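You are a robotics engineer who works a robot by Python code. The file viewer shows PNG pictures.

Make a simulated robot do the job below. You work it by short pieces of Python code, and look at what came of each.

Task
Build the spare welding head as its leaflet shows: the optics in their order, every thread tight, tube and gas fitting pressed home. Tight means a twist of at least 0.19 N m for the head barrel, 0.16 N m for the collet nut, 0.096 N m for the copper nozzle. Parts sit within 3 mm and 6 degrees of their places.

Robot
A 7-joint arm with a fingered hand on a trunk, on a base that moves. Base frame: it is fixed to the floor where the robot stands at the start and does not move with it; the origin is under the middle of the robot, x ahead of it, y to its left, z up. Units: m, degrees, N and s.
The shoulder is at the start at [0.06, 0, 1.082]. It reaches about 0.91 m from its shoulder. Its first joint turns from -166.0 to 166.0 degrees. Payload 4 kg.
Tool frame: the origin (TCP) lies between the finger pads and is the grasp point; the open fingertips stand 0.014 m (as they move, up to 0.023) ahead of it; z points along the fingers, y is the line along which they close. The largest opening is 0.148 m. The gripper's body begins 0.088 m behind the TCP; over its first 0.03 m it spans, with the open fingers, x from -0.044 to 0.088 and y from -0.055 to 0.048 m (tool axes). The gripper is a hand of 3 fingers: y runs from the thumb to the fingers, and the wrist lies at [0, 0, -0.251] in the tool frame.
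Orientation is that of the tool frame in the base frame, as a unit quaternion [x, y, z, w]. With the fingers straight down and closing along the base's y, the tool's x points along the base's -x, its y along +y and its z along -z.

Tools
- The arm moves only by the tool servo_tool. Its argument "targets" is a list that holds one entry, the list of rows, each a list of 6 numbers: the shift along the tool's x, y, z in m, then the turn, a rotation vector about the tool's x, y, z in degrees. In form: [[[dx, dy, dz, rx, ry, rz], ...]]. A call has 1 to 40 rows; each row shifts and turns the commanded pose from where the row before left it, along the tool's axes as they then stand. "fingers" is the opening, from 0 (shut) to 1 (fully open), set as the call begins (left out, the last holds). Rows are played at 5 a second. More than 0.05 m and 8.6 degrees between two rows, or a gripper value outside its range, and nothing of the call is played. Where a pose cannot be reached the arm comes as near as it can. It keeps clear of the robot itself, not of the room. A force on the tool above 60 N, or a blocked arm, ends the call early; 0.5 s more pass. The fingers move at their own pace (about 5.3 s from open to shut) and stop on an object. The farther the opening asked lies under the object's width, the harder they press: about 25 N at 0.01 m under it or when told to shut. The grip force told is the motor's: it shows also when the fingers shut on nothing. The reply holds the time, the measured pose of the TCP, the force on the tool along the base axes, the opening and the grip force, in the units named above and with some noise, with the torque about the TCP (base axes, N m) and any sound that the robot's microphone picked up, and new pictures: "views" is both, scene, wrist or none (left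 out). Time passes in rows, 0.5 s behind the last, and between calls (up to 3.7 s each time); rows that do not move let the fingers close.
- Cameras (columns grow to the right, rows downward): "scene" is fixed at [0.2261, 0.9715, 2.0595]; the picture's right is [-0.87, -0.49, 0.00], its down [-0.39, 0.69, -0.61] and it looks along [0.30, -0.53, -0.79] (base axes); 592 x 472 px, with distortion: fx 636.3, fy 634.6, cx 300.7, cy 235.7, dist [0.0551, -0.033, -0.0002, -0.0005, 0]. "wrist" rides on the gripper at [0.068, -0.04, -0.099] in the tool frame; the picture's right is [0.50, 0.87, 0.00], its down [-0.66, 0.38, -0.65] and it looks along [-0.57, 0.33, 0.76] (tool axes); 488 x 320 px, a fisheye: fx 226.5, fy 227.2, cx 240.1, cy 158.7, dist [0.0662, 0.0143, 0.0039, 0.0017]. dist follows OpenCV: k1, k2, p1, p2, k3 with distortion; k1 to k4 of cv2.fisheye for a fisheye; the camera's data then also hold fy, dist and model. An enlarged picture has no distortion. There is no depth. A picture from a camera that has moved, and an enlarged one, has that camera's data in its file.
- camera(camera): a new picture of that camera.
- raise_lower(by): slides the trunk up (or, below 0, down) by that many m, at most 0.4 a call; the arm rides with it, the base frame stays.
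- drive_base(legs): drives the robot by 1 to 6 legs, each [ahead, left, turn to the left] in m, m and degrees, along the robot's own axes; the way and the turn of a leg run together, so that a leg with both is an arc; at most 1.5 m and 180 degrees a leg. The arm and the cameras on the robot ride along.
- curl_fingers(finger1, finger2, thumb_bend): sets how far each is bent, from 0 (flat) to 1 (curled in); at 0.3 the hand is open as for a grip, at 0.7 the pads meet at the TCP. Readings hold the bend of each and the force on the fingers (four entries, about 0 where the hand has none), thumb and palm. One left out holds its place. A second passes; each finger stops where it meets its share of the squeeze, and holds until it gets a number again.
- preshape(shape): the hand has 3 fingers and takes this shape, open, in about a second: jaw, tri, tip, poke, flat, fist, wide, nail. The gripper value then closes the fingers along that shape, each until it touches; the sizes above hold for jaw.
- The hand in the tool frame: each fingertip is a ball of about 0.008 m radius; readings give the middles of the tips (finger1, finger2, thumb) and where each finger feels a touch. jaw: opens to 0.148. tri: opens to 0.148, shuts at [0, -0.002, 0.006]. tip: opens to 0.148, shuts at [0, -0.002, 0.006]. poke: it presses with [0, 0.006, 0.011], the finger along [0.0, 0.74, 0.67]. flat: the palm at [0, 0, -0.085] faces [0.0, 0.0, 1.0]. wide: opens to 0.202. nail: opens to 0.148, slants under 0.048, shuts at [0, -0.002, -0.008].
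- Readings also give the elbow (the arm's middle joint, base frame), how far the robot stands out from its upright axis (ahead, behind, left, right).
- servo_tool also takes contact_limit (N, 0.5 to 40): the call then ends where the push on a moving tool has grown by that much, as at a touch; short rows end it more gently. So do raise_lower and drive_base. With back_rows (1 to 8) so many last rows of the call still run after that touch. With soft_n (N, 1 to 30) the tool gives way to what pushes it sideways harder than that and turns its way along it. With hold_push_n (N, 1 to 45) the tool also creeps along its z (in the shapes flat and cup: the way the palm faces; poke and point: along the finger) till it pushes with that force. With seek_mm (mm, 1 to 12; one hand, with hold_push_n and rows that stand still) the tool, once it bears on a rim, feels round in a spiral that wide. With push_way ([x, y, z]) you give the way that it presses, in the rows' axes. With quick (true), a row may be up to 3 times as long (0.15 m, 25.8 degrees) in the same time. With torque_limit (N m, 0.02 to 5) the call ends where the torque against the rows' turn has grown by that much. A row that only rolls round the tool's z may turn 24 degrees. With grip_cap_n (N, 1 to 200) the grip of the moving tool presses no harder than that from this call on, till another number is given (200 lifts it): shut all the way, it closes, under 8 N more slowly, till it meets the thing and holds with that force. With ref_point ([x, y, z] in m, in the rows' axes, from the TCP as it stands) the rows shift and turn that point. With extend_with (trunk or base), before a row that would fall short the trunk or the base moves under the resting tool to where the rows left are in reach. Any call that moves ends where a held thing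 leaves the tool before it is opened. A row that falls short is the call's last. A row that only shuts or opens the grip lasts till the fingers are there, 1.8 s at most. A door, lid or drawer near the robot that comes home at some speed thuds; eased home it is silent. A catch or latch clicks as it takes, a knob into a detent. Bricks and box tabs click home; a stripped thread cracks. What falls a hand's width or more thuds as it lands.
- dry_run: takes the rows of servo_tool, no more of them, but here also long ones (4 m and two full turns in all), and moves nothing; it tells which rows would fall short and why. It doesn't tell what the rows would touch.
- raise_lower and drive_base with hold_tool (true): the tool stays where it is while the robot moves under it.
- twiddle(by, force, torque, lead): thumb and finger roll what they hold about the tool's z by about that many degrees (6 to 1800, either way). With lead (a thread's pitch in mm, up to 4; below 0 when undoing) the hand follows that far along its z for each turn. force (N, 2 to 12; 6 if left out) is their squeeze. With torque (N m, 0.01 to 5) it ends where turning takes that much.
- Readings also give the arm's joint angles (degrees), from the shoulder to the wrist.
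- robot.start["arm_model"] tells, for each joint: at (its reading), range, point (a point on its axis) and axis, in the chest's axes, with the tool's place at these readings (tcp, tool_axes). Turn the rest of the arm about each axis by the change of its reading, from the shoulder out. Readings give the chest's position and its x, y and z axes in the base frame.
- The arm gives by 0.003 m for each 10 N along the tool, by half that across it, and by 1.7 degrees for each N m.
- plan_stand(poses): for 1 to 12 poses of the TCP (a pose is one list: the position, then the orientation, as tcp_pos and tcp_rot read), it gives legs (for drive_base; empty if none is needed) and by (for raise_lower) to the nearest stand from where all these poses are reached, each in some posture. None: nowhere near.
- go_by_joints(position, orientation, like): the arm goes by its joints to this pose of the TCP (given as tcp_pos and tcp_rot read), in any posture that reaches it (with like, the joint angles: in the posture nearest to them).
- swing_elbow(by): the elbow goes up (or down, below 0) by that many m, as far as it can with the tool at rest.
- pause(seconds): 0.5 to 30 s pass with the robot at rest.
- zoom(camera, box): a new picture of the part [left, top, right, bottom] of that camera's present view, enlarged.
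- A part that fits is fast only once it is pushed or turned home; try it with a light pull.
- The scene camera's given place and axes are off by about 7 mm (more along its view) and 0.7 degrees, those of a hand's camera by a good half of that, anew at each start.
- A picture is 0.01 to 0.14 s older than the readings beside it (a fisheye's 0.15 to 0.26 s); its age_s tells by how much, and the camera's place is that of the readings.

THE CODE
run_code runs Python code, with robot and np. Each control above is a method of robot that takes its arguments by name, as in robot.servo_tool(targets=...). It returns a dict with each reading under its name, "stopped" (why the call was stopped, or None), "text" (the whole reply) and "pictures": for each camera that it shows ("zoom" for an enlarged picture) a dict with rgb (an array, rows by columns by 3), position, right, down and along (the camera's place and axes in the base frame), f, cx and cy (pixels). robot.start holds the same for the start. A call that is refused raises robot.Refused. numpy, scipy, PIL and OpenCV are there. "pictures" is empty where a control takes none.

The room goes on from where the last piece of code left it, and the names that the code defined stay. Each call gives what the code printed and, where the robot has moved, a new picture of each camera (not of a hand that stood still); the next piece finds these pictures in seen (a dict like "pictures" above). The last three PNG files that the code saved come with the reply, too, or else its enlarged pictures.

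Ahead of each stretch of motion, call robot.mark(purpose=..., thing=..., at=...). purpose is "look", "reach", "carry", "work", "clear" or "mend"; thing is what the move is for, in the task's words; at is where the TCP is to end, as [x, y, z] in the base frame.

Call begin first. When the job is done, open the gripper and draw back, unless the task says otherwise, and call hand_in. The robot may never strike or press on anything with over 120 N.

Request:
begin()

```text
The code runs in /workdir/runs/start0.
t: 0.0
tcp_pos: [0.3057, -0.1666, 1.1366]
tcp_rot: [0.0, 1.0, 0.0, 0.0]
contact_force: [0.0, -0.2, 0.1]
wrist_torque: [0.03, 0.0, 0.06]
gripper_width: 0.1482
grip_force: 0.1
shape: jaw
bend: [0.3, 0.3, 0.3]
finger forces: [0.1, 0.0, 0.0, 0.1, 0.0, 0.0]
fingertips: [[0.0711, 0.0408, 0.0056], [-0.0713, 0.0411, 0.0062], [0.0002, -0.0814, 0.0058]]
joint angles: [-32.7, -20.6, -51.6, 113.0, -16.2, 80.5, -104.3]
elbow: [-0.0093, -0.0758, 1.4063]
trunk travel left (down, up): [-0.517, 0.073]
robot x, y, heading: [-0.0004, 0.0014, 0.1]
stands out: [0.389, 0.285, 0.326, 0.261]
chest position: [-0.0002, -0.0005, 1.0826]
chest axes: [[1.0, 0.0, 0.0], [0.0, 1.0, 0.0], [0.0, 0.0, 1.0]]
at 0 s; pictures: scene, wrist
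```

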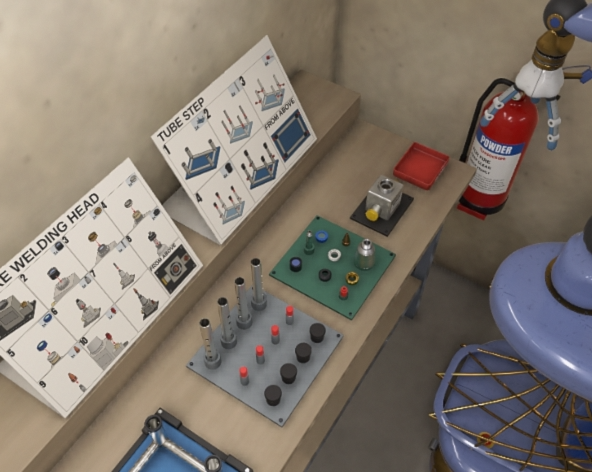

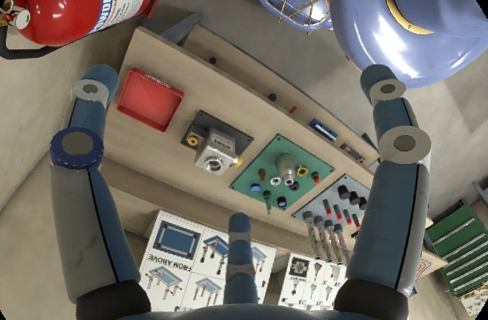

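```python
from PIL import Image
import cv2
print({k:(v if k not in('pictures',) else None) for k,v in robot.start.items()})
def Z(cam,box,name):
    r=robot.zoom(camera=cam,box=box); p=r['pictures']['zoom']
    Image.fromarray(p['rgb']).save(name+'.png'); print(p['rgb'].shape,{k:v for k,v in p.items() if k!='rgb'}); return p
z1=Z('scene',[0,150,215,420],'a')
z2=Z('scene',[265,205,405,325],'b')
z3=Z('scene',[335,135,455,245],'c')
```

```text
{'stopped': None, 'text': 't: 0.0\ntcp_pos: [0.3057, -0.1666, 1.1366]\ntcp_rot: [0.0, 1.0, 0.0, 0.0]\ncontact_force: [0.0, -0.2, 0.1]\nwrist_torque: [0.03, 0.0, 0.06]\ngripper_width: 0.1482\ngrip_force: 0.1\nshape: jaw\nbend: [0.3, 0.3, 0.3]\nfinger forces: [0.1, 0.0, 0.0, 0.1, 0.0, 0.0]\nfingertips: [[0.0711, 0.0408, 0.0056], [-0.0713, 0.0411, 0.0062], [0.0002, -0.0814, 0.0058]]\njoint angles: [-32.7, -20.6, -51.6, 113.0, -16.2, 80.5, -104.3]\nelbow: [-0.0093, -0.0758, 1.4063]\ntrunk travel left (down, up): [-0.517, 0.073]\nrobot x, y, heading: [-0.0004, 0.0014, 0.1]\nstands out: [0.389, 0.285, 0.326, 0.261]\nchest position: [-0.0002, -0.0005, 1.0826]\nchest axes: [[1.0, 0.0, 0.0], [0.0, 1.0, 0.0], [0.0, 0.0, 1.0]]', 't': 0.0, 'tcp_pos': [0.3057, -0.1666, 1.1366], 'tcp_rot': [0.0, 1.0, 0.0, 0.0], 'contact_force': [0.0, -0.2, 0.1], 'wrist_torque': [0.03, 0.0, 0.06], 'gripper_width': 0.1482, 'grip_force': 0.1, 'shape': 'jaw', 'bend': [0.3, 0.3, 0.3], 'finger forces': [0.1, 0.0, 0.0, 0.1, 0.0, 0.0], 'fingertips': [[0.0711, 0.0408, 0.0056], [-0.0713, 0.0411, 0.0062], [0.0002, -0.0814, 0.0058]], 'joint angles': [-32.7, -20.6, -51.6, 113.0, -16.2, 80.5, -104.3], 'elbow': [-0.0093, -0.0758, 1.4063], 'trunk travel left (down, up)': [-0.517, 0.073], 'robot x, y, heading': [-0.0004, 0.0014, 0.1], 'stands out': [0.389, 0.285, 0.326, 0.261], 'chest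 position': [-0.0002, -0.0005, 1.0826], 'chest axes': [[1.0, 0.0, 0.0], [0.0, 1.0, 0.0], [0.0, 0.0, 1.0]], 'pictures': None, 'arm_model': {'at': [-32.67, -20.55, -51.58, 112.98, -16.19, 80.53, -104.32], 'range': [[-164.0, 164.0], [-84.0, 118.0], [-147.0, 147.0], [2.0, 147.0], [-164.0, 164.0], [-115.0, 115.0], [-172.0, 172.0]], 'point': [[0.06, 0.0, -0.1617], [0.06, 0.0, 0.0002], [0.0302, -0.0192, 0.0947], [-0.0061, -0.0764, 0.3233], [0.0959, -0.113, 0.3409], [0.306, -0.1667, 0.3046], [0.306, -0.1666, 0.2346]], 'axis': [[0.0, 0.0, -1.0], [-0.5398, 0.8418, 0.0], [-0.2955, -0.1895, 0.9364], [0.2822, 0.9191, 0.2751], [0.9557, -0.2441, -0.1647], [0.2475, 0.9689, 0.0001], [-0.0002, 0.0001, -1.0]], 'slides': [False, False, False, False, False, False, False], 'tcp': [0.306, -0.1666, 0.054], 'tool_axes': [[-1.0, 0.0002, 0.0002], [0.0002, 1.0, 0.0001], [-0.0002, 0.0001, -1.0]]}}
(476, 592, 3) {'position': array([0.2261, 0.9715, 2.0595]), 'right': array([-0.8724, -0.4887,  0.    ]), 'down': array([-0.3862,  0.6894, -0.6129]), 'along': array([ 0.2995, -0.5347, -0.7901]), 'f': 1123.9, 'cx': 528.8, 'cy': 151.4, 'age_s': 0.033}
(476, 592, 3) {'position': array([0.2261, 0.9715, 2.0595]), 'right': array([-0.8724, -0.4887,  0.    ]), 'down': array([-0.3862,  0.6894, -0.6129]), 'along': array([ 0.2995, -0.5347, -0.7901]), 'f': 2521.1, 'cx': 160.4, 'cy': 121.8, 'age_s': 0.033}
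(476, 592, 3) {'position': array([0.2261, 0.9715, 2.0595]), 'right': array([-0.8724, -0.4887,  0.    ]), 'down': array([-0.3862,  0.6894, -0.6129]), 'along': array([ 0.2995, -0.5347, -0.7901]), 'f': 2750.1, 'cx': -110.6, 'cy': 435.6, 'age_s': 0.033}
at 0 s; pictures: a.png, b.png, c.png
```

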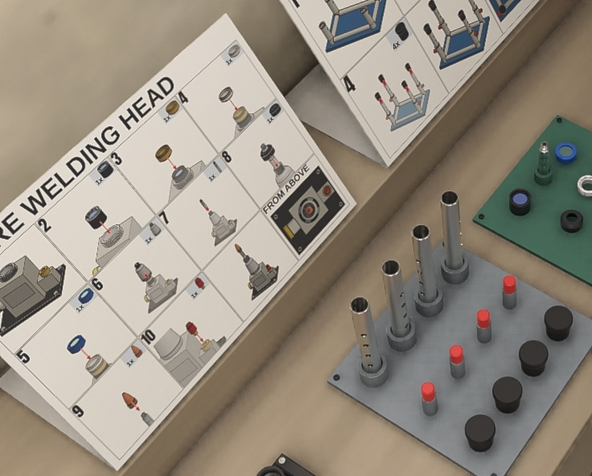

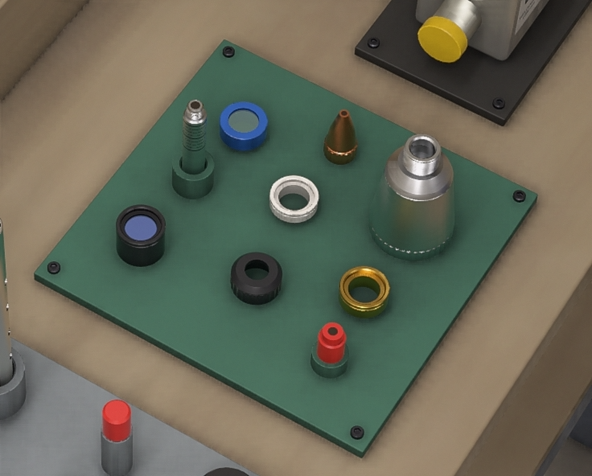

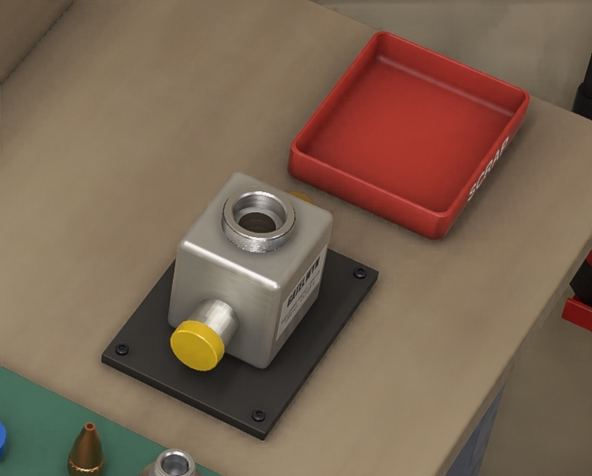

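```python
l1=Z('scene',[0,255,100,335],'a')
l2=Z('scene',[65,180,165,260],'b')
l3=Z('scene',[10,310,110,390],'c')
```

```text
(476, 592, 3) {'position': array([0.2261, 0.9715, 2.0595]), 'right': array([-0.8724, -0.4887,  0.    ]), 'down': array([-0.3862,  0.6894, -0.6129]), 'along': array([ 0.2995, -0.5347, -0.7901]), 'f': 3799.6, 'cx': 1779.1, 'cy': -114.8, 'age_s': 0.033}
(476, 592, 3) {'position': array([0.2261, 0.9715, 2.0595]), 'right': array([-0.8724, -0.4887,  0.    ]), 'down': array([-0.3862,  0.6894, -0.6129]), 'along': array([ 0.2995, -0.5347, -0.7901]), 'f': 3787.9, 'cx': 1394.8, 'cy': 331.2, 'age_s': 0.033}
(476, 592, 3) {'position': array([0.2261, 0.9715, 2.0595]), 'right': array([-0.8724, -0.4887,  0.    ]), 'down': array([-0.3862,  0.6894, -0.6129]), 'along': array([ 0.2995, -0.5347, -0.7901]), 'f': 3795.6, 'cx': 1717.9, 'cy': -439.8, 'age_s': 0.033}
at 0 s; pictures: a.png, b.png, c.png
```

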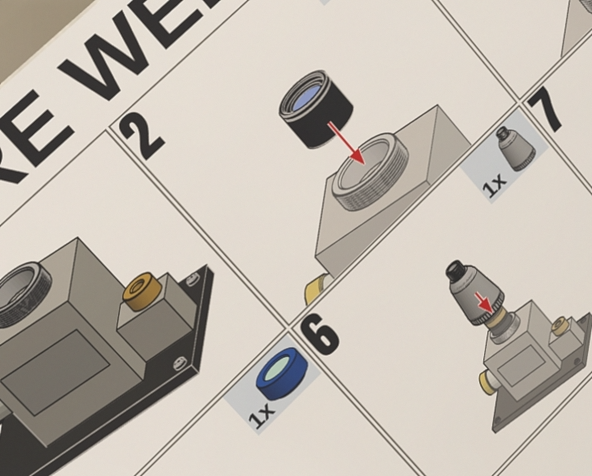

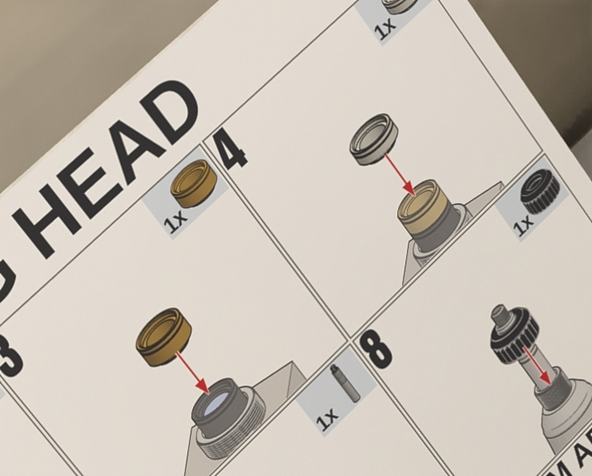

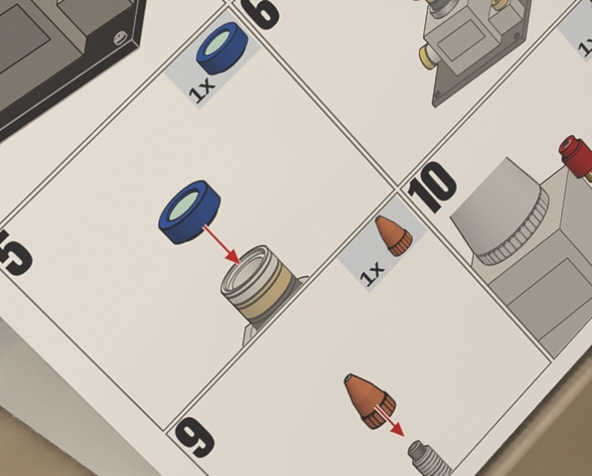

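```python
l4=Z('scene',[105,220,205,300],'a')
l5=Z('scene',[45,325,145,405],'b')
l6=Z('scene',[85,255,185,335],'c')
```

```text
(476, 592, 3) {'position': array([0.2261, 0.9715, 2.0595]), 'right': array([-0.8724, -0.4887,  0.    ]), 'down': array([-0.3862,  0.6894, -0.6129]), 'along': array([ 0.2995, -0.5347, -0.7901]), 'f': 3784.1, 'cx': 1158.7, 'cy': 93.3, 'age_s': 0.033}
(476, 592, 3) {'position': array([0.2261, 0.9715, 2.0595]), 'right': array([-0.8724, -0.4887,  0.    ]), 'down': array([-0.3862,  0.6894, -0.6129]), 'along': array([ 0.2995, -0.5347, -0.7901]), 'f': 3791.8, 'cx': 1511.3, 'cy': -529.1, 'age_s': 0.033}
(476, 592, 3) {'position': array([0.2261, 0.9715, 2.0595]), 'right': array([-0.8724, -0.4887,  0.    ]), 'down': array([-0.3862,  0.6894, -0.6129]), 'along': array([ 0.2995, -0.5347, -0.7901]), 'f': 3787.9, 'cx': 1277.0, 'cy': -114.9, 'age_s': 0.033}
at 0 s; pictures: a.png, b.png, c.png
```

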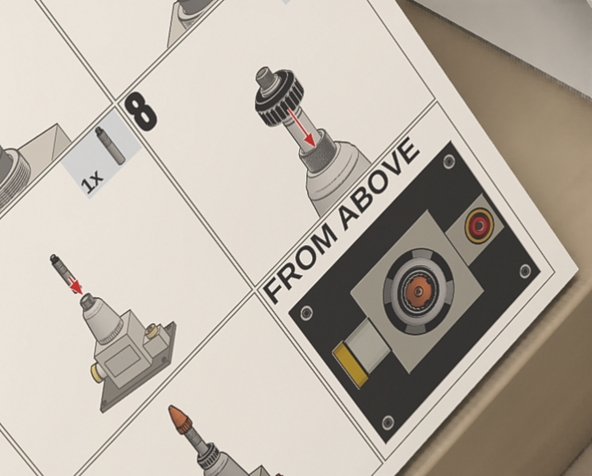

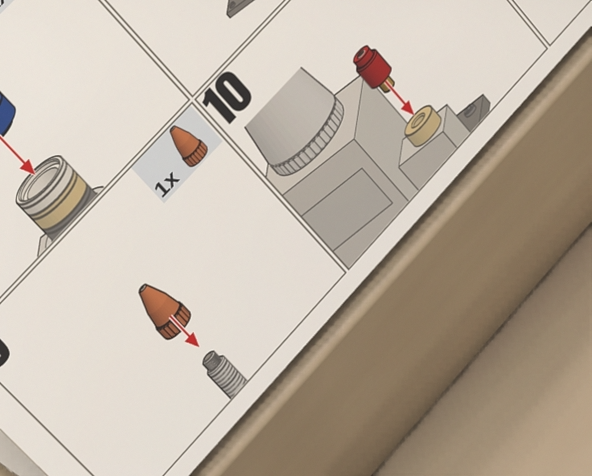

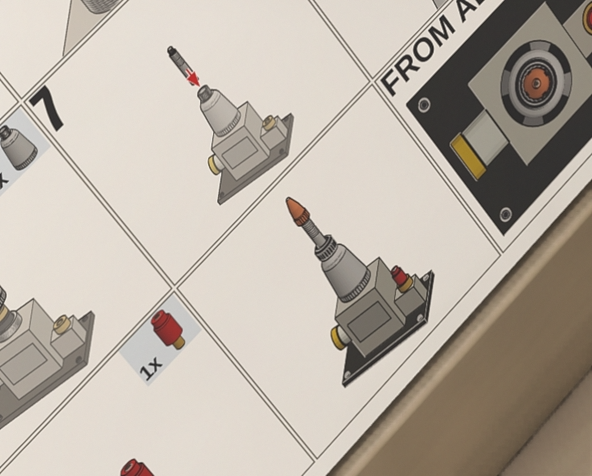

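```python
s1=Z('scene',[270,212,368,290],'a')
s2=Z('scene',[303,232,401,322],'b')
s3=Z('scene',[338,160,436,238],'c')
```

```text
(476, 592, 3) {'position': array([0.2261, 0.9715, 2.0595]), 'right': array([-0.8724, -0.4887,  0.    ]), 'down': array([-0.3862,  0.6894, -0.6129]), 'along': array([ 0.2995, -0.5347, -0.7901]), 'f': 3844.9, 'cx': 185.3, 'cy': 145.3, 'age_s': 0.033}
(476, 592, 3) {'position': array([0.2261, 0.9715, 2.0595]), 'right': array([-0.8724, -0.4887,  0.    ]), 'down': array([-0.3862,  0.6894, -0.6129]), 'along': array([ 0.2995, -0.5347, -0.7901]), 'f': 3360.6, 'cx': 25.4, 'cy': 19.7, 'age_s': 0.033}
(476, 592, 3) {'position': array([0.2261, 0.9715, 2.0595]), 'right': array([-0.8724, -0.4887,  0.    ]), 'down': array([-0.3862,  0.6894, -0.6129]), 'along': array([ 0.2995, -0.5347, -0.7901]), 'f': 3854.5, 'cx': -225.9, 'cy': 460.8, 'age_s': 0.033}
at 0 s; pictures: a.png, b.png, c.png
```

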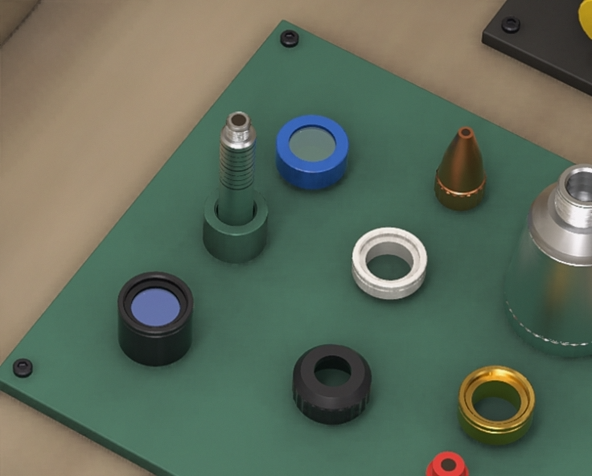

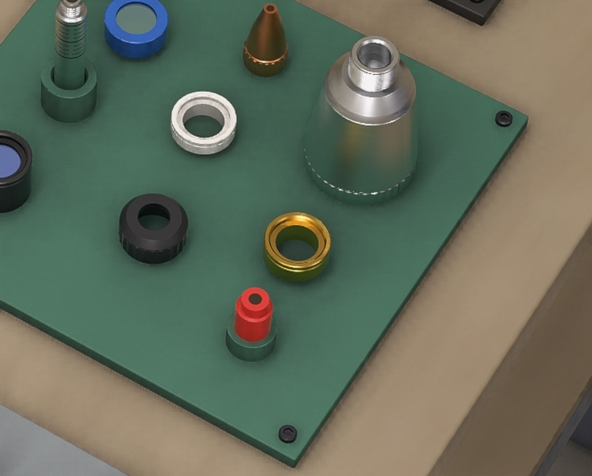

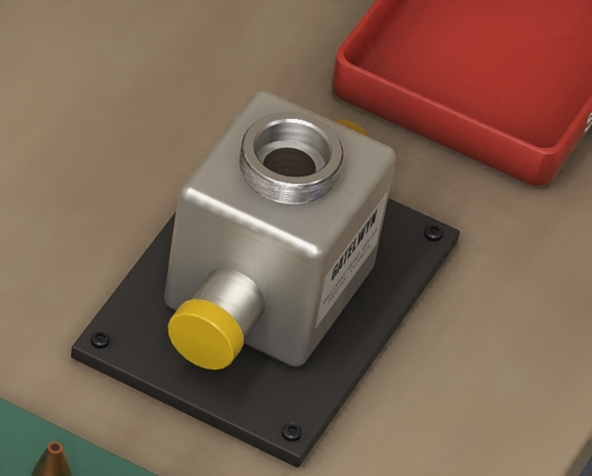

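```python
w1=Z('wrist',[225,128,345,218],'a')
w2=Z('wrist',[170,105,270,180],'b')
w3=Z('wrist',[245,150,326,215],'c')
p=robot.start['pictures']['wrist']; print({k:v for k,v in p.items() if k!='rgb'})
```

```text
(488, 488, 3) {'position': array([ 0.2379, -0.2055,  1.235 ]), 'right': array([-0.499 ,  0.8666, -0.    ]), 'down': array([0.6562, 0.3778, 0.6532]), 'along': array([ 0.566 ,  0.326 , -0.7572]), 'f': 858.4, 'cx': 58.1, 'cy': 184.3, 'age_s': 0.225}
(488, 488, 3) {'position': array([ 0.2379, -0.2055,  1.235 ]), 'right': array([-0.499 ,  0.8666, -0.    ]), 'down': array([0.6562, 0.3778, 0.6532]), 'along': array([ 0.566 ,  0.326 , -0.7572]), 'f': 1066.5, 'cx': 344.0, 'cy': 323.6, 'age_s': 0.225}
(488, 488, 3) {'position': array([ 0.2379, -0.2055,  1.235 ]), 'right': array([-0.499 ,  0.8666, -0.    ]), 'down': array([0.6562, 0.3778, 0.6532]), 'along': array([ 0.566 ,  0.326 , -0.7572]), 'f': 1285.8, 'cx': -28.2, 'cy': 100.8, 'age_s': 0.225}
{'position': array([ 0.2379, -0.2055,  1.235 ]), 'right': array([-0.499 ,  0.8666, -0.    ]), 'down': array([0.6562, 0.3778, 0.6532]), 'along': array([ 0.566 ,  0.326 , -0.7572]), 'f': 226.5, 'cx': 240.1, 'cy': 158.7, 'fy': 227.2, 'dist': array([0.0662, 0.0143, 0.0039, 0.0017]), 'model': 'fisheye', 'age_s': 0.225}
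at 0 s; pictures: a.png, b.png, c.png
```

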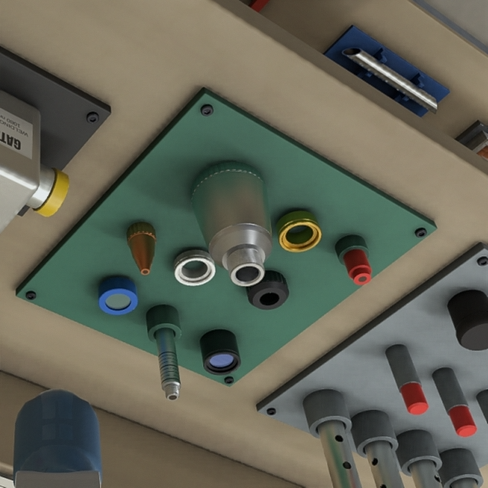

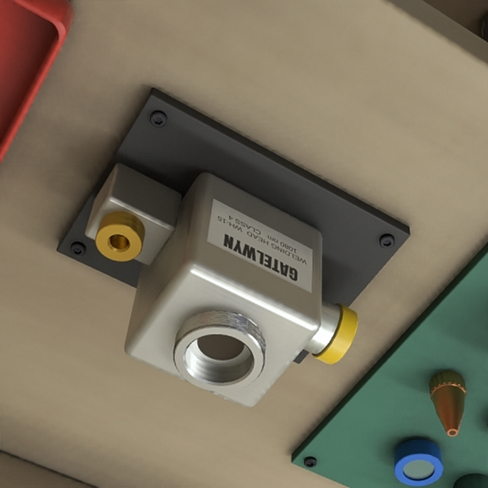

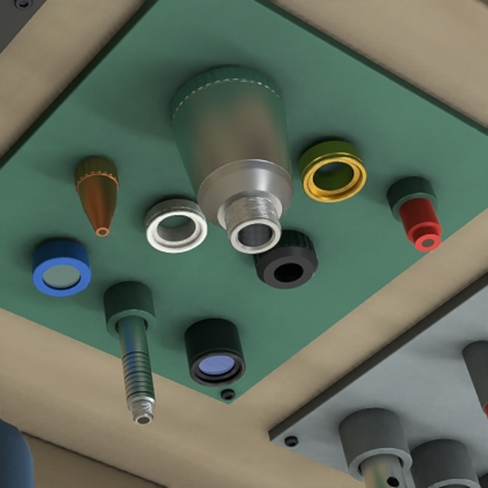

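```python
from scipy.spatial.transform import Rotation as Rot
from scipy.optimize import least_squares
np.set_printoptions(precision=4,suppress=True,linewidth=160)
def ray(p,uv):
    d=p['right']*(uv[0]-p['cx'])/p['f']+p['down']*(uv[1]-p['cy'])/p['f']+p['along']
    return np.array(p['position']),d/np.linalg.norm(d)
def tri(obs):
    A=np.zeros((3,3));b=np.zeros(3);rs=[ray(p,uv) for p,uv in obs]
    for o,d in rs:
        M=np.eye(3)-np.outer(d,d);A+=M;b+=M@o
    X=np.linalg.solve(A,b)
    return X,[np.linalg.norm(np.cross(X-o,d)) for o,d in rs]
def proj(p,X):
    d=np.asarray(X)-p['position'];z=d@p['along']
    return np.stack([p['cx']+p['f']*(d@p['right'])/z,p['cy']+p['f']*(d@p['down'])/z],-1)
def onz(p,uv,z):
    o,d=ray(p,uv);return o+d*(z-o[2])/d[2]
OBS={'A':[(z2,(229,51)),(w1,(31,295))],'B':[(z2,(519,196)),(w1,(206,110))],'C':[(z2,(357,432)),(w1,(420,232))],'D':[(z2,(54,267)),(w1,(229,380))],
'P1':[(s3,(434,232)),(w2,(158,118))],'P2':[(s3,(291,431)),(w2,(387,241))],
'neck':[(s3,(291,148)),(w2,(219,357))],
'lens':[(s1,(155,300)),(w3,(216,366))],'blue':[(s1,(312,143)),(w3,(61.5,275))],'white':[(s1,(389,256)),(w3,(177,231))],'gold':[(s1,(497,397)),(w3,(334,177))],
'nut':[(s1,(332,371)),(w3,(288,272))],'tube':[(s1,(238,120)),(w3,(143,419))],'noz':[(s1,(466,132)),(w3,(102,232))],'barrel':[(s2,(375,54)),(w3,(255,236))],'fit':[(s2,(255,298)),(w3,(428,242))]}
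for k,o in OBS.items(): print(k,*tri(o))
```

```text
A [0.6986 0.0316 0.7749] [np.float64(0.004001203901956261), np.float64(0.004001203901956153)]
B [0.4825 0.045  0.7742] [np.float64(0.004556934141810596), np.float64(0.004556934141810699)]
C [0.4938 0.2494 0.7752] [np.float64(0.005294975712747324), np.float64(0.005294975712747123)]
D [0.7097 0.2367 0.7757] [np.float64(0.0049487989263182815), np.float64(0.004948798926318263)]
P1 [ 0.5185 -0.1528  0.7711] [np.float64(0.00365595825905502), np.float64(0.0036559582590549376)]
P2 [ 0.5253 -0.0168  0.7743] [np.float64(0.0045063255118594665), np.float64(0.004506325511859337)]
neck [ 0.5687 -0.0866  0.8622] [np.float64(0.0035655746207222862), np.float64(0.003565574620722264)]
lens [0.6716 0.1952 0.797 ] [np.float64(0.00529754826710215), np.float64(0.005297548267101971)]
blue [0.6581 0.0871 0.7879] [np.float64(0.0044616077175142045), np.float64(0.004461607717514121)]
white [0.6033 0.1215 0.7855] [np.float64(0.004849762639285155), np.float64(0.004849762639285375)]
gold [0.5327 0.1635 0.7879] [np.float64(0.005162512391831019), np.float64(0.005162512391831144)]
nut [0.5957 0.1861 0.7902] [np.float64(0.004705972567985151), np.float64(0.0047059725679852215)]
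tube [0.667  0.1372 0.854 ] [np.float64(0.004113539387754667), np.float64(0.004113539387754712)]
noz [0.5969 0.0695 0.815 ] [np.float64(0.0039030678075293694), np.float64(0.0039030678075295112)]
barrel [0.5313 0.1004 0.8569] [np.float64(0.0042403056068094445), np.float64(0.004240305606809573)]
fit [0.5301 0.2142 0.8094] [np.float64(0.005183544514915568), np.float64(0.005183544514915692)]
at 0 s; pictures: none, as the robot has not moved
```

```python
h1=Z('scene',[465,20,592,165],'a')
h2=Z('wrist',[40,40,140,180],'b')
h3=Z('wrist',[340,40,450,180],'c')
q0=[0,1,0,0]
print(robot.plan_stand(poses=[[0.672,0.195,0.79]+q0,[0.667,0.137,0.97]+q0,[0.569,-0.087,1.05]+q0,[0.53,0.214,0.81]+q0,[0.566,-0.14,0.82]+q0]))
for uv in [(475,168),(400,290),(300,440),(360,122),(230,280)]:
    p=robot.start['pictures']['scene']; print(uv,onz(p,uv,0.768))
```

```text
(476, 592, 3) {'position': array([0.2261, 0.9715, 2.0595]), 'right': array([-0.8724, -0.4887,  0.    ]), 'down': array([-0.3862,  0.6894, -0.6129]), 'along': array([ 0.2995, -0.5347, -0.7901]), 'f': 2100.2, 'cx': -396.4, 'cy': 707.6, 'age_s': 0.033}
(488, 488, 3) {'position': array([ 0.2379, -0.2055,  1.235 ]), 'right': array([-0.499 ,  0.8666, -0.    ]), 'down': array([0.6562, 0.3778, 0.6532]), 'along': array([ 0.566 ,  0.326 , -0.7572]), 'f': 584.1, 'cx': 734.6, 'cy': 419.0, 'age_s': 0.225}
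(488, 488, 3) {'position': array([ 0.2379, -0.2055,  1.235 ]), 'right': array([-0.499 ,  0.8666, -0.    ]), 'down': array([0.6562, 0.3778, 0.6532]), 'along': array([ 0.566 ,  0.326 , -0.7572]), 'f': 568.9, 'cx': -260.5, 'cy': 419.0, 'age_s': 0.225}
{'stopped': None, 'text': 'legs: [[0.15, 0.0, 0.0]]\nby: 0.0', 'legs': [[0.15, 0.0, 0.0]], 'by': 0.0, 'pictures': {}}
(475, 168) [ 0.4071 -0.3503  0.768 ]
(400, 290) [0.426 0.125 0.768]
(300, 440) [0.457  0.5621 0.768 ]
(360, 122) [ 0.7711 -0.3634  0.768 ]
(230, 280) [0.7992 0.3009 0.768 ]
at 0 s; pictures: scene, wrist, a.png, b.png, c.png
```

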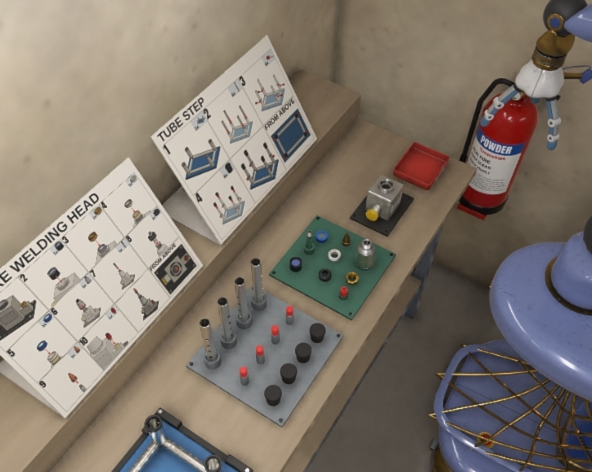

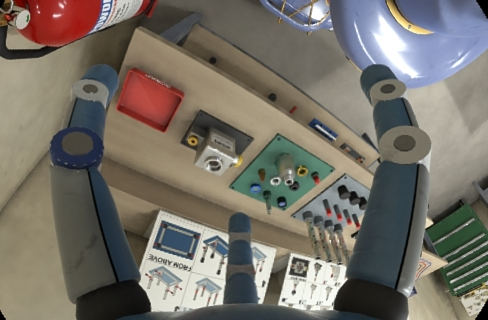

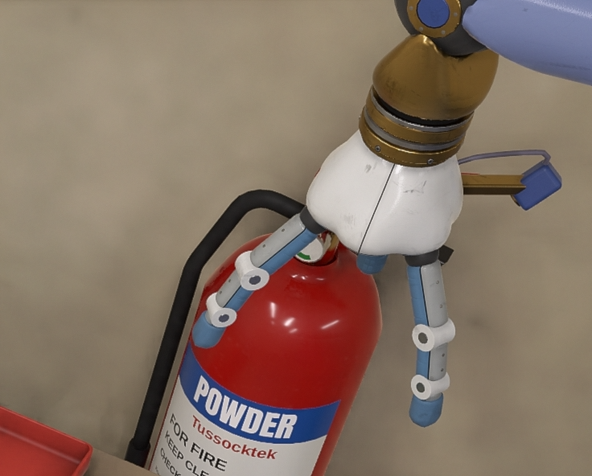

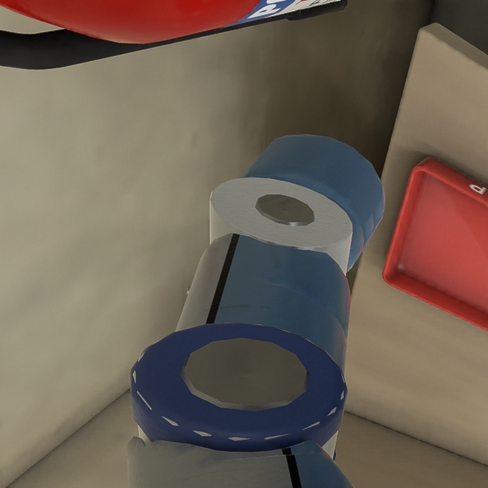

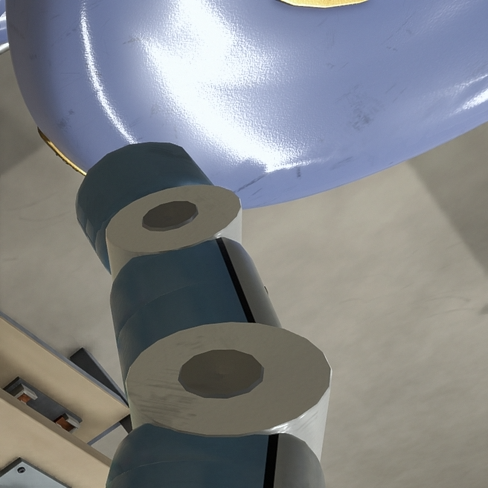

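```python
R0=Rot.from_quat([0,1,0,0]); P0=np.array(robot.start['tcp_pos'])
def dry(pts):
    rows=[];p=P0
    for q in pts:
        rows.append(list(R0.inv().apply(np.array(q)-p))+[0,0,0]);p=np.array(q)
    return robot.dry_run(targets=[rows])['text']
print(dry([[0.672,0.195,0.90],[0.672,0.195,0.79]]))
print(dry([[0.672,0.195,0.90],[0.672,0.195,0.79],[0.672,0.195,0.92],[0.569,-0.087,0.93],[0.569,-0.087,0.87]]))
print(dry([[0.667,0.137,0.92],[0.667,0.137,0.84],[0.667,0.137,0.97],[0.569,-0.087,1.05]]))
print(dry([[0.69,0.2,0.90],[0.69,0.2,0.78]]))
```

```text
every row is in reach
fingertips at the last pose, as now bent (base frame): [[0.601, 0.236, 0.784], [0.743, 0.236, 0.783], [0.672, 0.113, 0.783]]
every row is in reach
fingertips at the last pose, as now bent (base frame): [[0.498, -0.046, 0.864], [0.64, -0.046, 0.863], [0.569, -0.169, 0.863]]
every row is in reach
fingertips at the last pose, as now bent (base frame): [[0.498, -0.046, 1.044], [0.64, -0.046, 1.043], [0.569, -0.169, 1.043]]
every row is in reach
fingertips at the last pose, as now bent (base frame): [[0.619, 0.241, 0.774], [0.761, 0.241, 0.773], [0.69, 0.118, 0.773]]
at 0 s; pictures: scene, wrist
```

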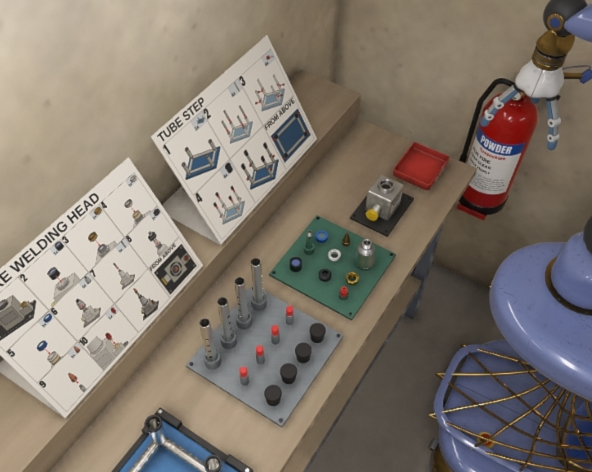

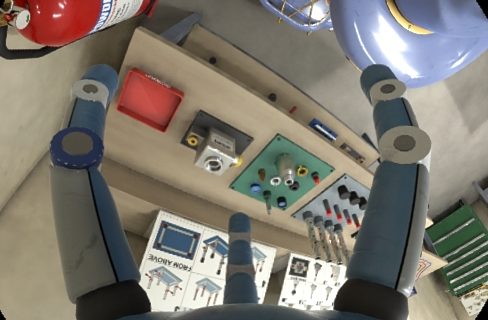

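```python
def RY(yaw): return Rot.from_euler('z',yaw,degrees=True)*R0
class S: pass
S.p=np.array([0.306,-0.1666,1.1366]); S.R=R0; S.last=robot.start
def show(r,keys=('t','stopped','tcp_pos','contact_force','wrist_torque','gripper_width','grip_force','finger forces','fingertips','joint angles')):
    print({k:r.get(k) for k in keys}); 
    e=(Rot.from_quat(r['tcp_rot'])*R0.inv()).as_euler('zyx',degrees=True); print('  yaw,tilt',e,' cmd',S.p)
def rows_from(poses):
    rows=[];p,R=S.p,S.R
    for q,Q in poses:
        rows.append([float(x) for x in list(R.inv().apply(q-p))+list((R.inv()*Q).as_rotvec(degrees=True))]);p,R=q,Q
    return rows
def curve(pts,rad=0.04):
    pts=[np.array(p,float) for p in pts];out=[pts[0]]
    for i in range(1,len(pts)-1):
        a,b,c=pts[i-1:i+2];la,lc=np.linalg.norm(a-b),np.linalg.norm(c-b)
        ra=min(rad,la*0.5);rc=min(rad,lc*0.5)
        s=b+(a-b)/la*ra;e=b+(c-b)/lc*rc
        for t in np.linspace(0,1,12): out.append((1-t)**2*s+2*t*(1-t)*b+t*t*e)
    out.append(pts[-1]);return np.array(out)
def plan(pts,yaw=None,step=0.035,rad=0.04,nmin=2,hold=0):
    c=curve([S.p]+list(pts),rad);s=np.r_[0,np.cumsum(np.linalg.norm(np.diff(c,axis=0),axis=1))]
    Q=S.R if yaw is None else RY(yaw);rv=(S.R.inv()*Q).as_rotvec()
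    n=int(max(nmin,np.ceil(1.34*s[-1]/step),np.ceil(1.34*np.degrees(np.linalg.norm(rv))/8.0)))
    t=np.linspace(0,1,201);v=np.minimum(1,np.minimum(t,1-t)/0.25);u=np.r_[0,np.cumsum((v[1:]+v[:-1])/2)];u/=u[-1]
    us=np.interp(np.arange(1,n+1)/n,t,u)
    poses=[(np.array([np.interp(x*s[-1],s,c[:,k]) for k in range(3)]),S.R*Rot.from_rotvec(rv*x)) for x in us]
    return poses+[poses[-1]]*hold
def go(pts,yaw=None,step=0.035,rad=0.04,nmin=2,hold=0,quiet=False,**kw):
    poses=plan(pts,yaw,step,rad,nmin,hold)
    r=robot.servo_tool(targets=[rows_from(poses)],**kw)
    S.p,S.R=poses[-1];S.last=r
    if r['stopped']: S.p=np.array(r['tcp_pos'])
    if not quiet: show(r)
    return r
robot.mark(purpose='reach',thing='black lens cell (first of the optics)',at=[0.672,0.195,0.79])
r=go([[0.505,-0.05,0.985]],yaw=12,fingers=0.30,views='both')
print(r['text'])
for i in range(3):
    c=robot.camera(camera='wrist'); print(c['text'],c['pictures']['wrist']['position'],c['pictures']['wrist']['along'])
```

```text
{'t': 2.8, 'stopped': None, 'tcp_pos': [0.504, -0.0492, 0.9846], 'contact_force': [0.2, 0.5, 0.3], 'wrist_torque': [-0.01, -0.01, 0.02], 'gripper_width': 0.0429, 'grip_force': 0.0, 'finger forces': [0.1, 0.0, 0.1, 0.1, 0.1, 0.1], 'fingertips': [[0.0246, 0.0152, 0.0057], [-0.0243, 0.0153, 0.0055], [0.0002, -0.0299, 0.0062]], 'joint angles': [-31.3, 28.7, -49.2, 102.4, 24.9, 60.4, -129.0]}
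  yaw,tilt [11.8203 -0.0904  0.2397]  cmd [ 0.505 -0.05   0.985]
t: 2.8
tcp_pos: [0.504, -0.0492, 0.9846]
tcp_rot: [-0.103, 0.995, 0.002, 0.001]
contact_force: [0.2, 0.5, 0.3]
wrist_torque: [-0.01, -0.01, 0.02]
gripper_width: 0.0429
grip_force: 0.0
shape: jaw
bend: [0.58, 0.58, 0.58]
finger forces: [0.1, 0.0, 0.1, 0.1, 0.1, 0.1]
fingertips: [[0.0246, 0.0152, 0.0057], [-0.0243, 0.0153, 0.0055], [0.0002, -0.0299, 0.0062]]
joint angles: [-31.3, 28.7, -49.2, 102.4, 24.9, 60.4, -129.0]
elbow: [0.2301, 0.073, 1.3665]
joints allow a turn about the tool's z of: [330.0, -50.0]
trunk travel left (down, up): [-0.517, 0.073]
robot x, y, heading: [-0.0004, 0.0014, 0.1]
stands out: [0.56, 0.285, 0.326, 0.261]
chest position: [-0.0002, -0.0004, 1.0828]
chest axes: [[1.0, 0.0, 0.0], [0.0, 1.0, -0.0001], [0.0, 0.0001, 1.0]]
taken [ 0.4427 -0.1035  1.0831] [ 0.4884  0.4381 -0.7546]
taken [ 0.4427 -0.1035  1.0831] [ 0.4884  0.4381 -0.7546]
taken [ 0.4427 -0.1035  1.0831] [ 0.4884  0.4381 -0.7546]
at 3 s; pictures: scene, wrist
```

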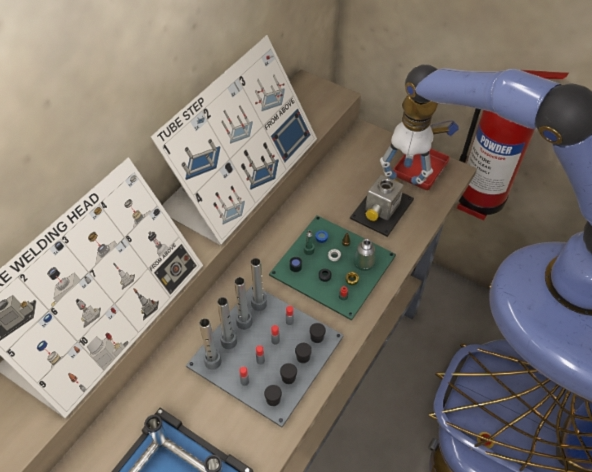

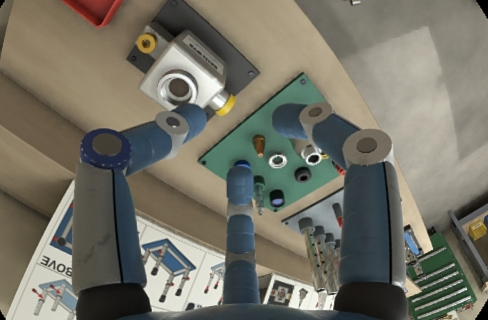

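```python
print(c.keys()); r_v2=r
v1=Z('wrist',[120,0,265,125],'a')
v2=Z('wrist',[190,110,330,225],'b')
h4=Z('scene',[365,105,463,195],'c')
```

```text
dict_keys(['stopped', 'text', 'taken', 'pictures'])
(488, 488, 3) {'position': array([ 0.4427, -0.1035,  1.0831]), 'right': array([-0.6679,  0.7442, -0.0003]), 'down': array([0.5615, 0.5042, 0.6561]), 'along': array([ 0.4884,  0.4381, -0.7546]), 'f': 617.4, 'cx': 409.5, 'cy': 559.9, 'age_s': 0.211}
(488, 488, 3) {'position': array([ 0.4427, -0.1035,  1.0831]), 'right': array([-0.6679,  0.7442, -0.0003]), 'down': array([0.5615, 0.5042, 0.6561]), 'along': array([ 0.4884,  0.4381, -0.7546]), 'f': 746.8, 'cx': 171.1, 'cy': 211.9, 'age_s': 0.211}
(476, 592, 3) {'position': array([0.2261, 0.9715, 2.0595]), 'right': array([-0.8724, -0.4887,  0.    ]), 'down': array([-0.3862,  0.6894, -0.6129]), 'along': array([ 0.2995, -0.5347, -0.7901]), 'f': 3366.7, 'cx': -301.6, 'cy': 691.3, 'age_s': 0.052}
at 3 s; pictures: a.png, b.png, c.png
```

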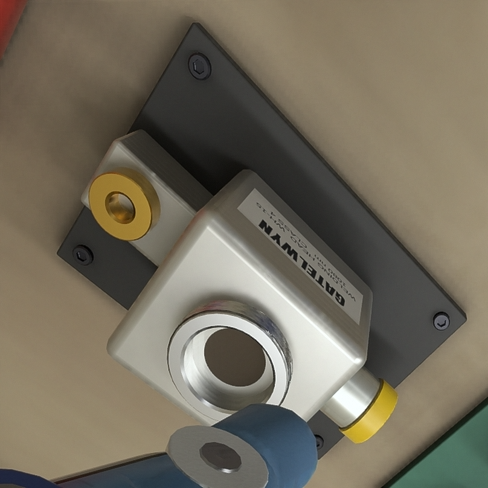

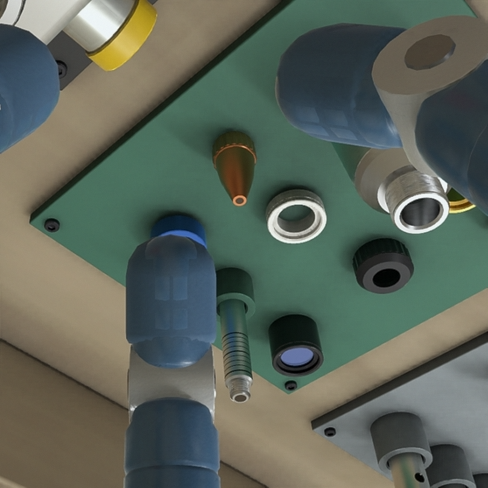

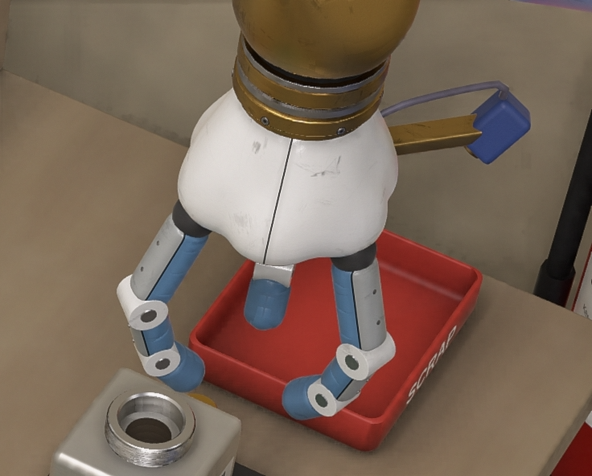

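```python
print({k:v for k,v in r['pictures']['wrist'].items() if k!='rgb'})
print({k:v for k,v in seen['wrist'].items() if k!='rgb'})
rp=robot.pause(seconds=0.5); show(rp); print(rp['tcp_rot'])
c=robot.camera(camera='wrist'); print({k:v for k,v in c['pictures']['wrist'].items() if k!='rgb'})
v1b=Z('wrist',[120,0,265,125],'a')
```

```text
{'position': array([ 0.4427, -0.1035,  1.0831]), 'right': array([-0.6679,  0.7442, -0.0003]), 'down': array([0.5615, 0.5042, 0.6561]), 'along': array([ 0.4884,  0.4381, -0.7546]), 'f': 226.5, 'cx': 240.1, 'cy': 158.7, 'fy': 227.2, 'dist': array([0.0662, 0.0143, 0.0039, 0.0017]), 'model': 'fisheye', 'age_s': 0.211}
{'position': array([ 0.4427, -0.1035,  1.0831]), 'right': array([-0.6679,  0.7442, -0.0003]), 'down': array([0.5615, 0.5042, 0.6561]), 'along': array([ 0.4884,  0.4381, -0.7546]), 'f': 226.5, 'cx': 240.1, 'cy': 158.7, 'fy': 227.2, 'dist': array([0.0662, 0.0143, 0.0039, 0.0017]), 'model': 'fisheye', 'age_s': 0.211}
{'t': 3.3, 'stopped': None, 'tcp_pos': [0.5041, -0.0494, 0.9847], 'contact_force': [-1.0, 0.6, -0.3], 'wrist_torque': [0.03, 0.01, -0.03], 'gripper_width': 0.0429, 'grip_force': 0.0, 'finger forces': [0.0, 0.1, 0.0, 0.0, 0.0, 0.0], 'fingertips': [[0.0246, 0.0152, 0.0057], [-0.0243, 0.0153, 0.0055], [0.0002, -0.0299, 0.0062]], 'joint angles': [-31.3, 28.6, -49.2, 102.4, 24.9, 60.3, -129.0]}
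  yaw,tilt [11.8206 -0.2043  0.2515]  cmd [ 0.505 -0.05   0.985]
[-0.103, 0.995, 0.002, 0.002]
{'position': array([ 0.4426, -0.1036,  1.0832]), 'right': array([-0.6677,  0.7444, -0.0007]), 'down': array([0.5611, 0.5039, 0.6567]), 'along': array([ 0.4893,  0.4381, -0.754 ]), 'f': 226.5, 'cx': 240.1, 'cy': 158.7, 'fy': 227.2, 'dist': array([0.0662, 0.0143, 0.0039, 0.0017]), 'model': 'fisheye', 'age_s': 0.222}
(488, 488, 3) {'position': array([ 0.4426, -0.1036,  1.0832]), 'right': array([-0.6677,  0.7444, -0.0007]), 'down': array([0.5611, 0.5039, 0.6567]), 'along': array([ 0.4893,  0.4381, -0.754 ]), 'f': 617.4, 'cx': 409.5, 'cy': 559.9, 'age_s': 0.222}
at 3 s; pictures: scene, wrist, a.png
```

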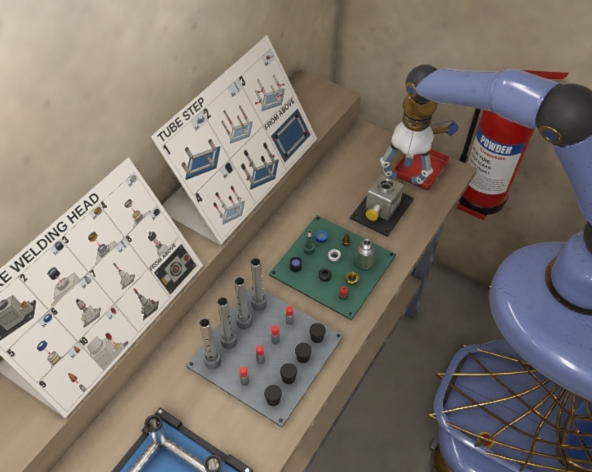

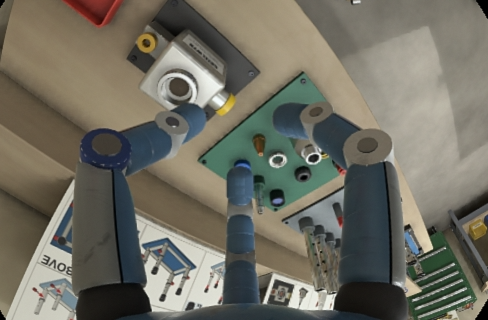

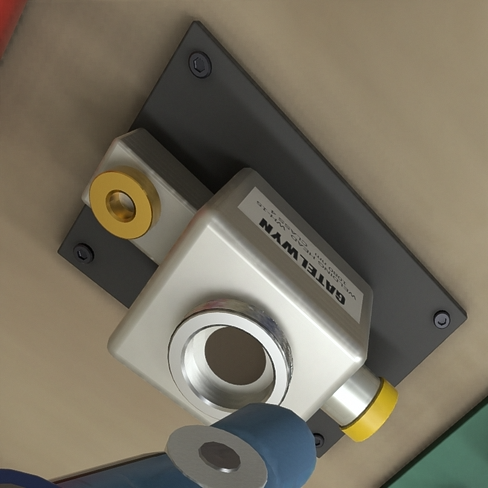

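```python
OBS['A'].append((v2,(52,225))); OBS['D'].append((v2,(291,385.5)))
OBS['P1'].append((v1,(199,66))); OBS['P2'].append((v1,(441,321)))
OBS['P4']=[(w2,(78,248)),(v1,(82,255))]
OBS['port']=[(w2,(119,242)),(v1,(120,207))]
OBS['neck'].append((v1,(227,367)))
for k,uv in {'lens':(297,358),'white':(296.5,220.5),'nut':(386,277.5),'tube':(240,398),'noz':(239,200),'barrel':(421,213)}.items(): OBS[k].append((v2,uv))
for k,o in OBS.items():
    X,e=tri(o); ww=[x for x in o if x[0]['position'][2]<2]
    print(k,X,np.array(e), tri(ww)[0] if len(ww)>1 else '')
print('grey tube1 base',onz(z1,(455,272),0.775))
b=onz(z1,(455,272),0.775)
for z in (0.88,0.9,0.92): print(z,proj(z1,[b[0],b[1],z]))
def fish(p,uv):
    K=np.array([[p['f'],0,p['cx']],[0,p['fy'],p['cy']],[0,0,1]])
    n=cv2.fisheye.undistortPoints(np.array([[uv]],float),K,p['dist'])[0,0]
    return (p['cx']+p['f']*n[0],p['cy']+p['f']*n[1])
pw=r_v2['pictures']['wrist'];Rt=Rot.from_quat(r_v2['tcp_rot'])
for a,b in [((353,361),(366,145)),((321,400),(317,111)),((300,402),(287,116))]:
    X,e=tri([(h4,a),(pw,fish(pw,b))]);t=Rt.inv().apply(X-r_v2['tcp_pos']);print(t,np.hypot(*t[:2]),e)
```

```text
A [0.6973 0.0323 0.7746] [0.0055 0.0026 0.0029] [0.6947 0.0329 0.7736]
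B [0.4825 0.045  0.7742] [0.0046 0.0046] 
C [0.4938 0.2494 0.7752] [0.0053 0.0053] 
D [0.7071 0.238  0.7768] [0.007  0.0036 0.0043] [0.6919 0.2252 0.7883]
P1 [ 0.5143 -0.1541  0.7725] [0.0072 0.0021 0.0072] [ 0.5042 -0.1539  0.7884]
P2 [ 0.5216 -0.017   0.7749] [0.0077 0.0016 0.0063] [ 0.5124 -0.0213  0.7871]
neck [ 0.5665 -0.0879  0.8607] [0.0058 0.0026 0.0051] [ 0.5532 -0.0902  0.875 ]
lens [0.6687 0.1965 0.798 ] [0.0076 0.0035 0.0049] [0.6541 0.1848 0.8091]
blue [0.6581 0.0871 0.7879] [0.0045 0.0045] 
white [0.6003 0.1223 0.786 ] [0.0074 0.0025 0.0051] [0.5898 0.1148 0.7955]
gold [0.5327 0.1635 0.7879] [0.0052 0.0052] 
nut [0.5925 0.187  0.7914] [0.0073 0.0027 0.0052] [0.5817 0.1767 0.8016]
tube [0.6648 0.1387 0.855 ] [0.0058 0.0031 0.0038] [0.6487 0.1264 0.8668]
noz [0.5942 0.0703 0.8153] [0.0062 0.0018 0.0046] [0.5835 0.0634 0.8256]
barrel [0.5277 0.1011 0.8581] [0.0071 0.0021 0.0057] [0.5183 0.092  0.8679]
fit [0.5301 0.2142 0.8094] [0.0052 0.0052] 
P4 [ 0.5973 -0.1595  0.7873] [0.0006 0.0006] [ 0.5973 -0.1595  0.7873]
port [ 0.5508 -0.1481  0.8287] [0.0003 0.0003] [ 0.5508 -0.1481  0.8287]
grey tube1 base [0.6994 0.3282 0.775 ]
0.88 [450.7072 228.02  ]
0.9 [449.8269 219.0561]
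0.92 [448.9265 209.8877]
[ 0.0419  0.0317 -0.0292] 0.052535874759355075 [np.float64(0.009765498650192017), np.float64(0.009765498650192097)]
[0.032  0.0238 0.0069] 0.03992385763550231 [np.float64(0.009924298003508141), np.float64(0.009924298003508348)]
[0.0197 0.0169 0.0182] 0.025929620052555263 [np.float64(0.006658474328670193), np.float64(0.006658474328670357)]
at 3 s; pictures: none, as the robot has not moved
```

```python
r=go([[0.645,0.17,0.925],[0.664,0.192,0.885]],yaw=33,views='both',hold=1); r_v3=r
def camoff(r,p=None):
    p=p or r['pictures']['wrist']; return Rot.from_quat(r['tcp_rot']).inv().apply(p['position']-np.array(r['tcp_pos']))
for x in (robot.start,r_v2,r_v3): print(camoff(x))
```

```text
{'t': 6.2, 'stopped': None, 'tcp_pos': [0.6652, 0.1938, 0.8844], 'contact_force': [-0.5, -0.3, -0.5], 'wrist_torque': [0.01, 0.0, -0.02], 'gripper_width': 0.0429, 'grip_force': 0.1, 'finger forces': [0.1, 0.1, 0.0, 0.0, 0.0, 0.1], 'fingertips': [[0.0246, 0.0152, 0.0057], [-0.0243, 0.0153, 0.0055], [0.0002, -0.0299, 0.0062]], 'joint angles': [-29.7, 66.1, -33.3, 45.7, 31.4, 74.8, -117.3]}
  yaw,tilt [32.9924  0.     -0.    ]  cmd [0.664 0.192 0.885]
[ 0.0678 -0.0389 -0.0984]
[ 0.0709 -0.0402 -0.0988]
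[ 0.0694 -0.0402 -0.0992]
at 6 s; pictures: scene, wrist
```

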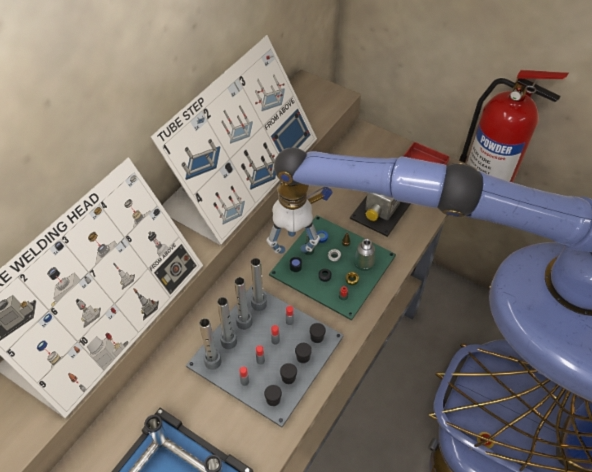

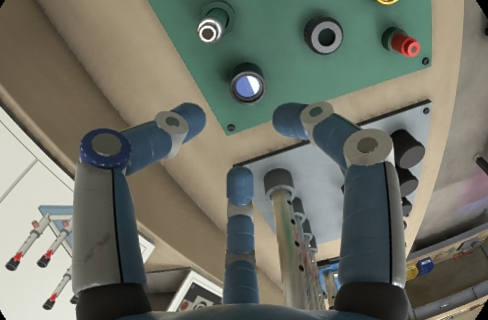

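```python
u1=Z('wrist',[175,0,315,140],'a')
u2=Z('wrist',[295,0,440,90],'b')
h5=Z('scene',[250,200,348,278],'c')
```

```text
(488, 488, 3) {'position': array([0.6289, 0.1223, 0.9836]), 'right': array([-0.8904,  0.4554, -0.0001]), 'down': array([0.344 , 0.6728, 0.6549]), 'along': array([ 0.2983,  0.5831, -0.7557]), 'f': 653.8, 'cx': 226.1, 'cy': 541.6, 'age_s': 0.208}
(488, 488, 3) {'position': array([0.6289, 0.1223, 0.9836]), 'right': array([-0.8904,  0.4554, -0.0001]), 'down': array([0.344 , 0.6728, 0.6549]), 'along': array([ 0.2983,  0.5831, -0.7557]), 'f': 463.8, 'cx': -117.4, 'cy': 556.4, 'age_s': 0.208}
(476, 592, 3) {'position': array([0.2261, 0.9715, 2.0595]), 'right': array([-0.8724, -0.4887,  0.    ]), 'down': array([-0.3862,  0.6894, -0.6129]), 'along': array([ 0.2995, -0.5347, -0.7901]), 'f': 3844.9, 'cx': 306.2, 'cy': 218.0, 'age_s': 0.049}
at 6 s; pictures: a.png, b.png, c.png
```

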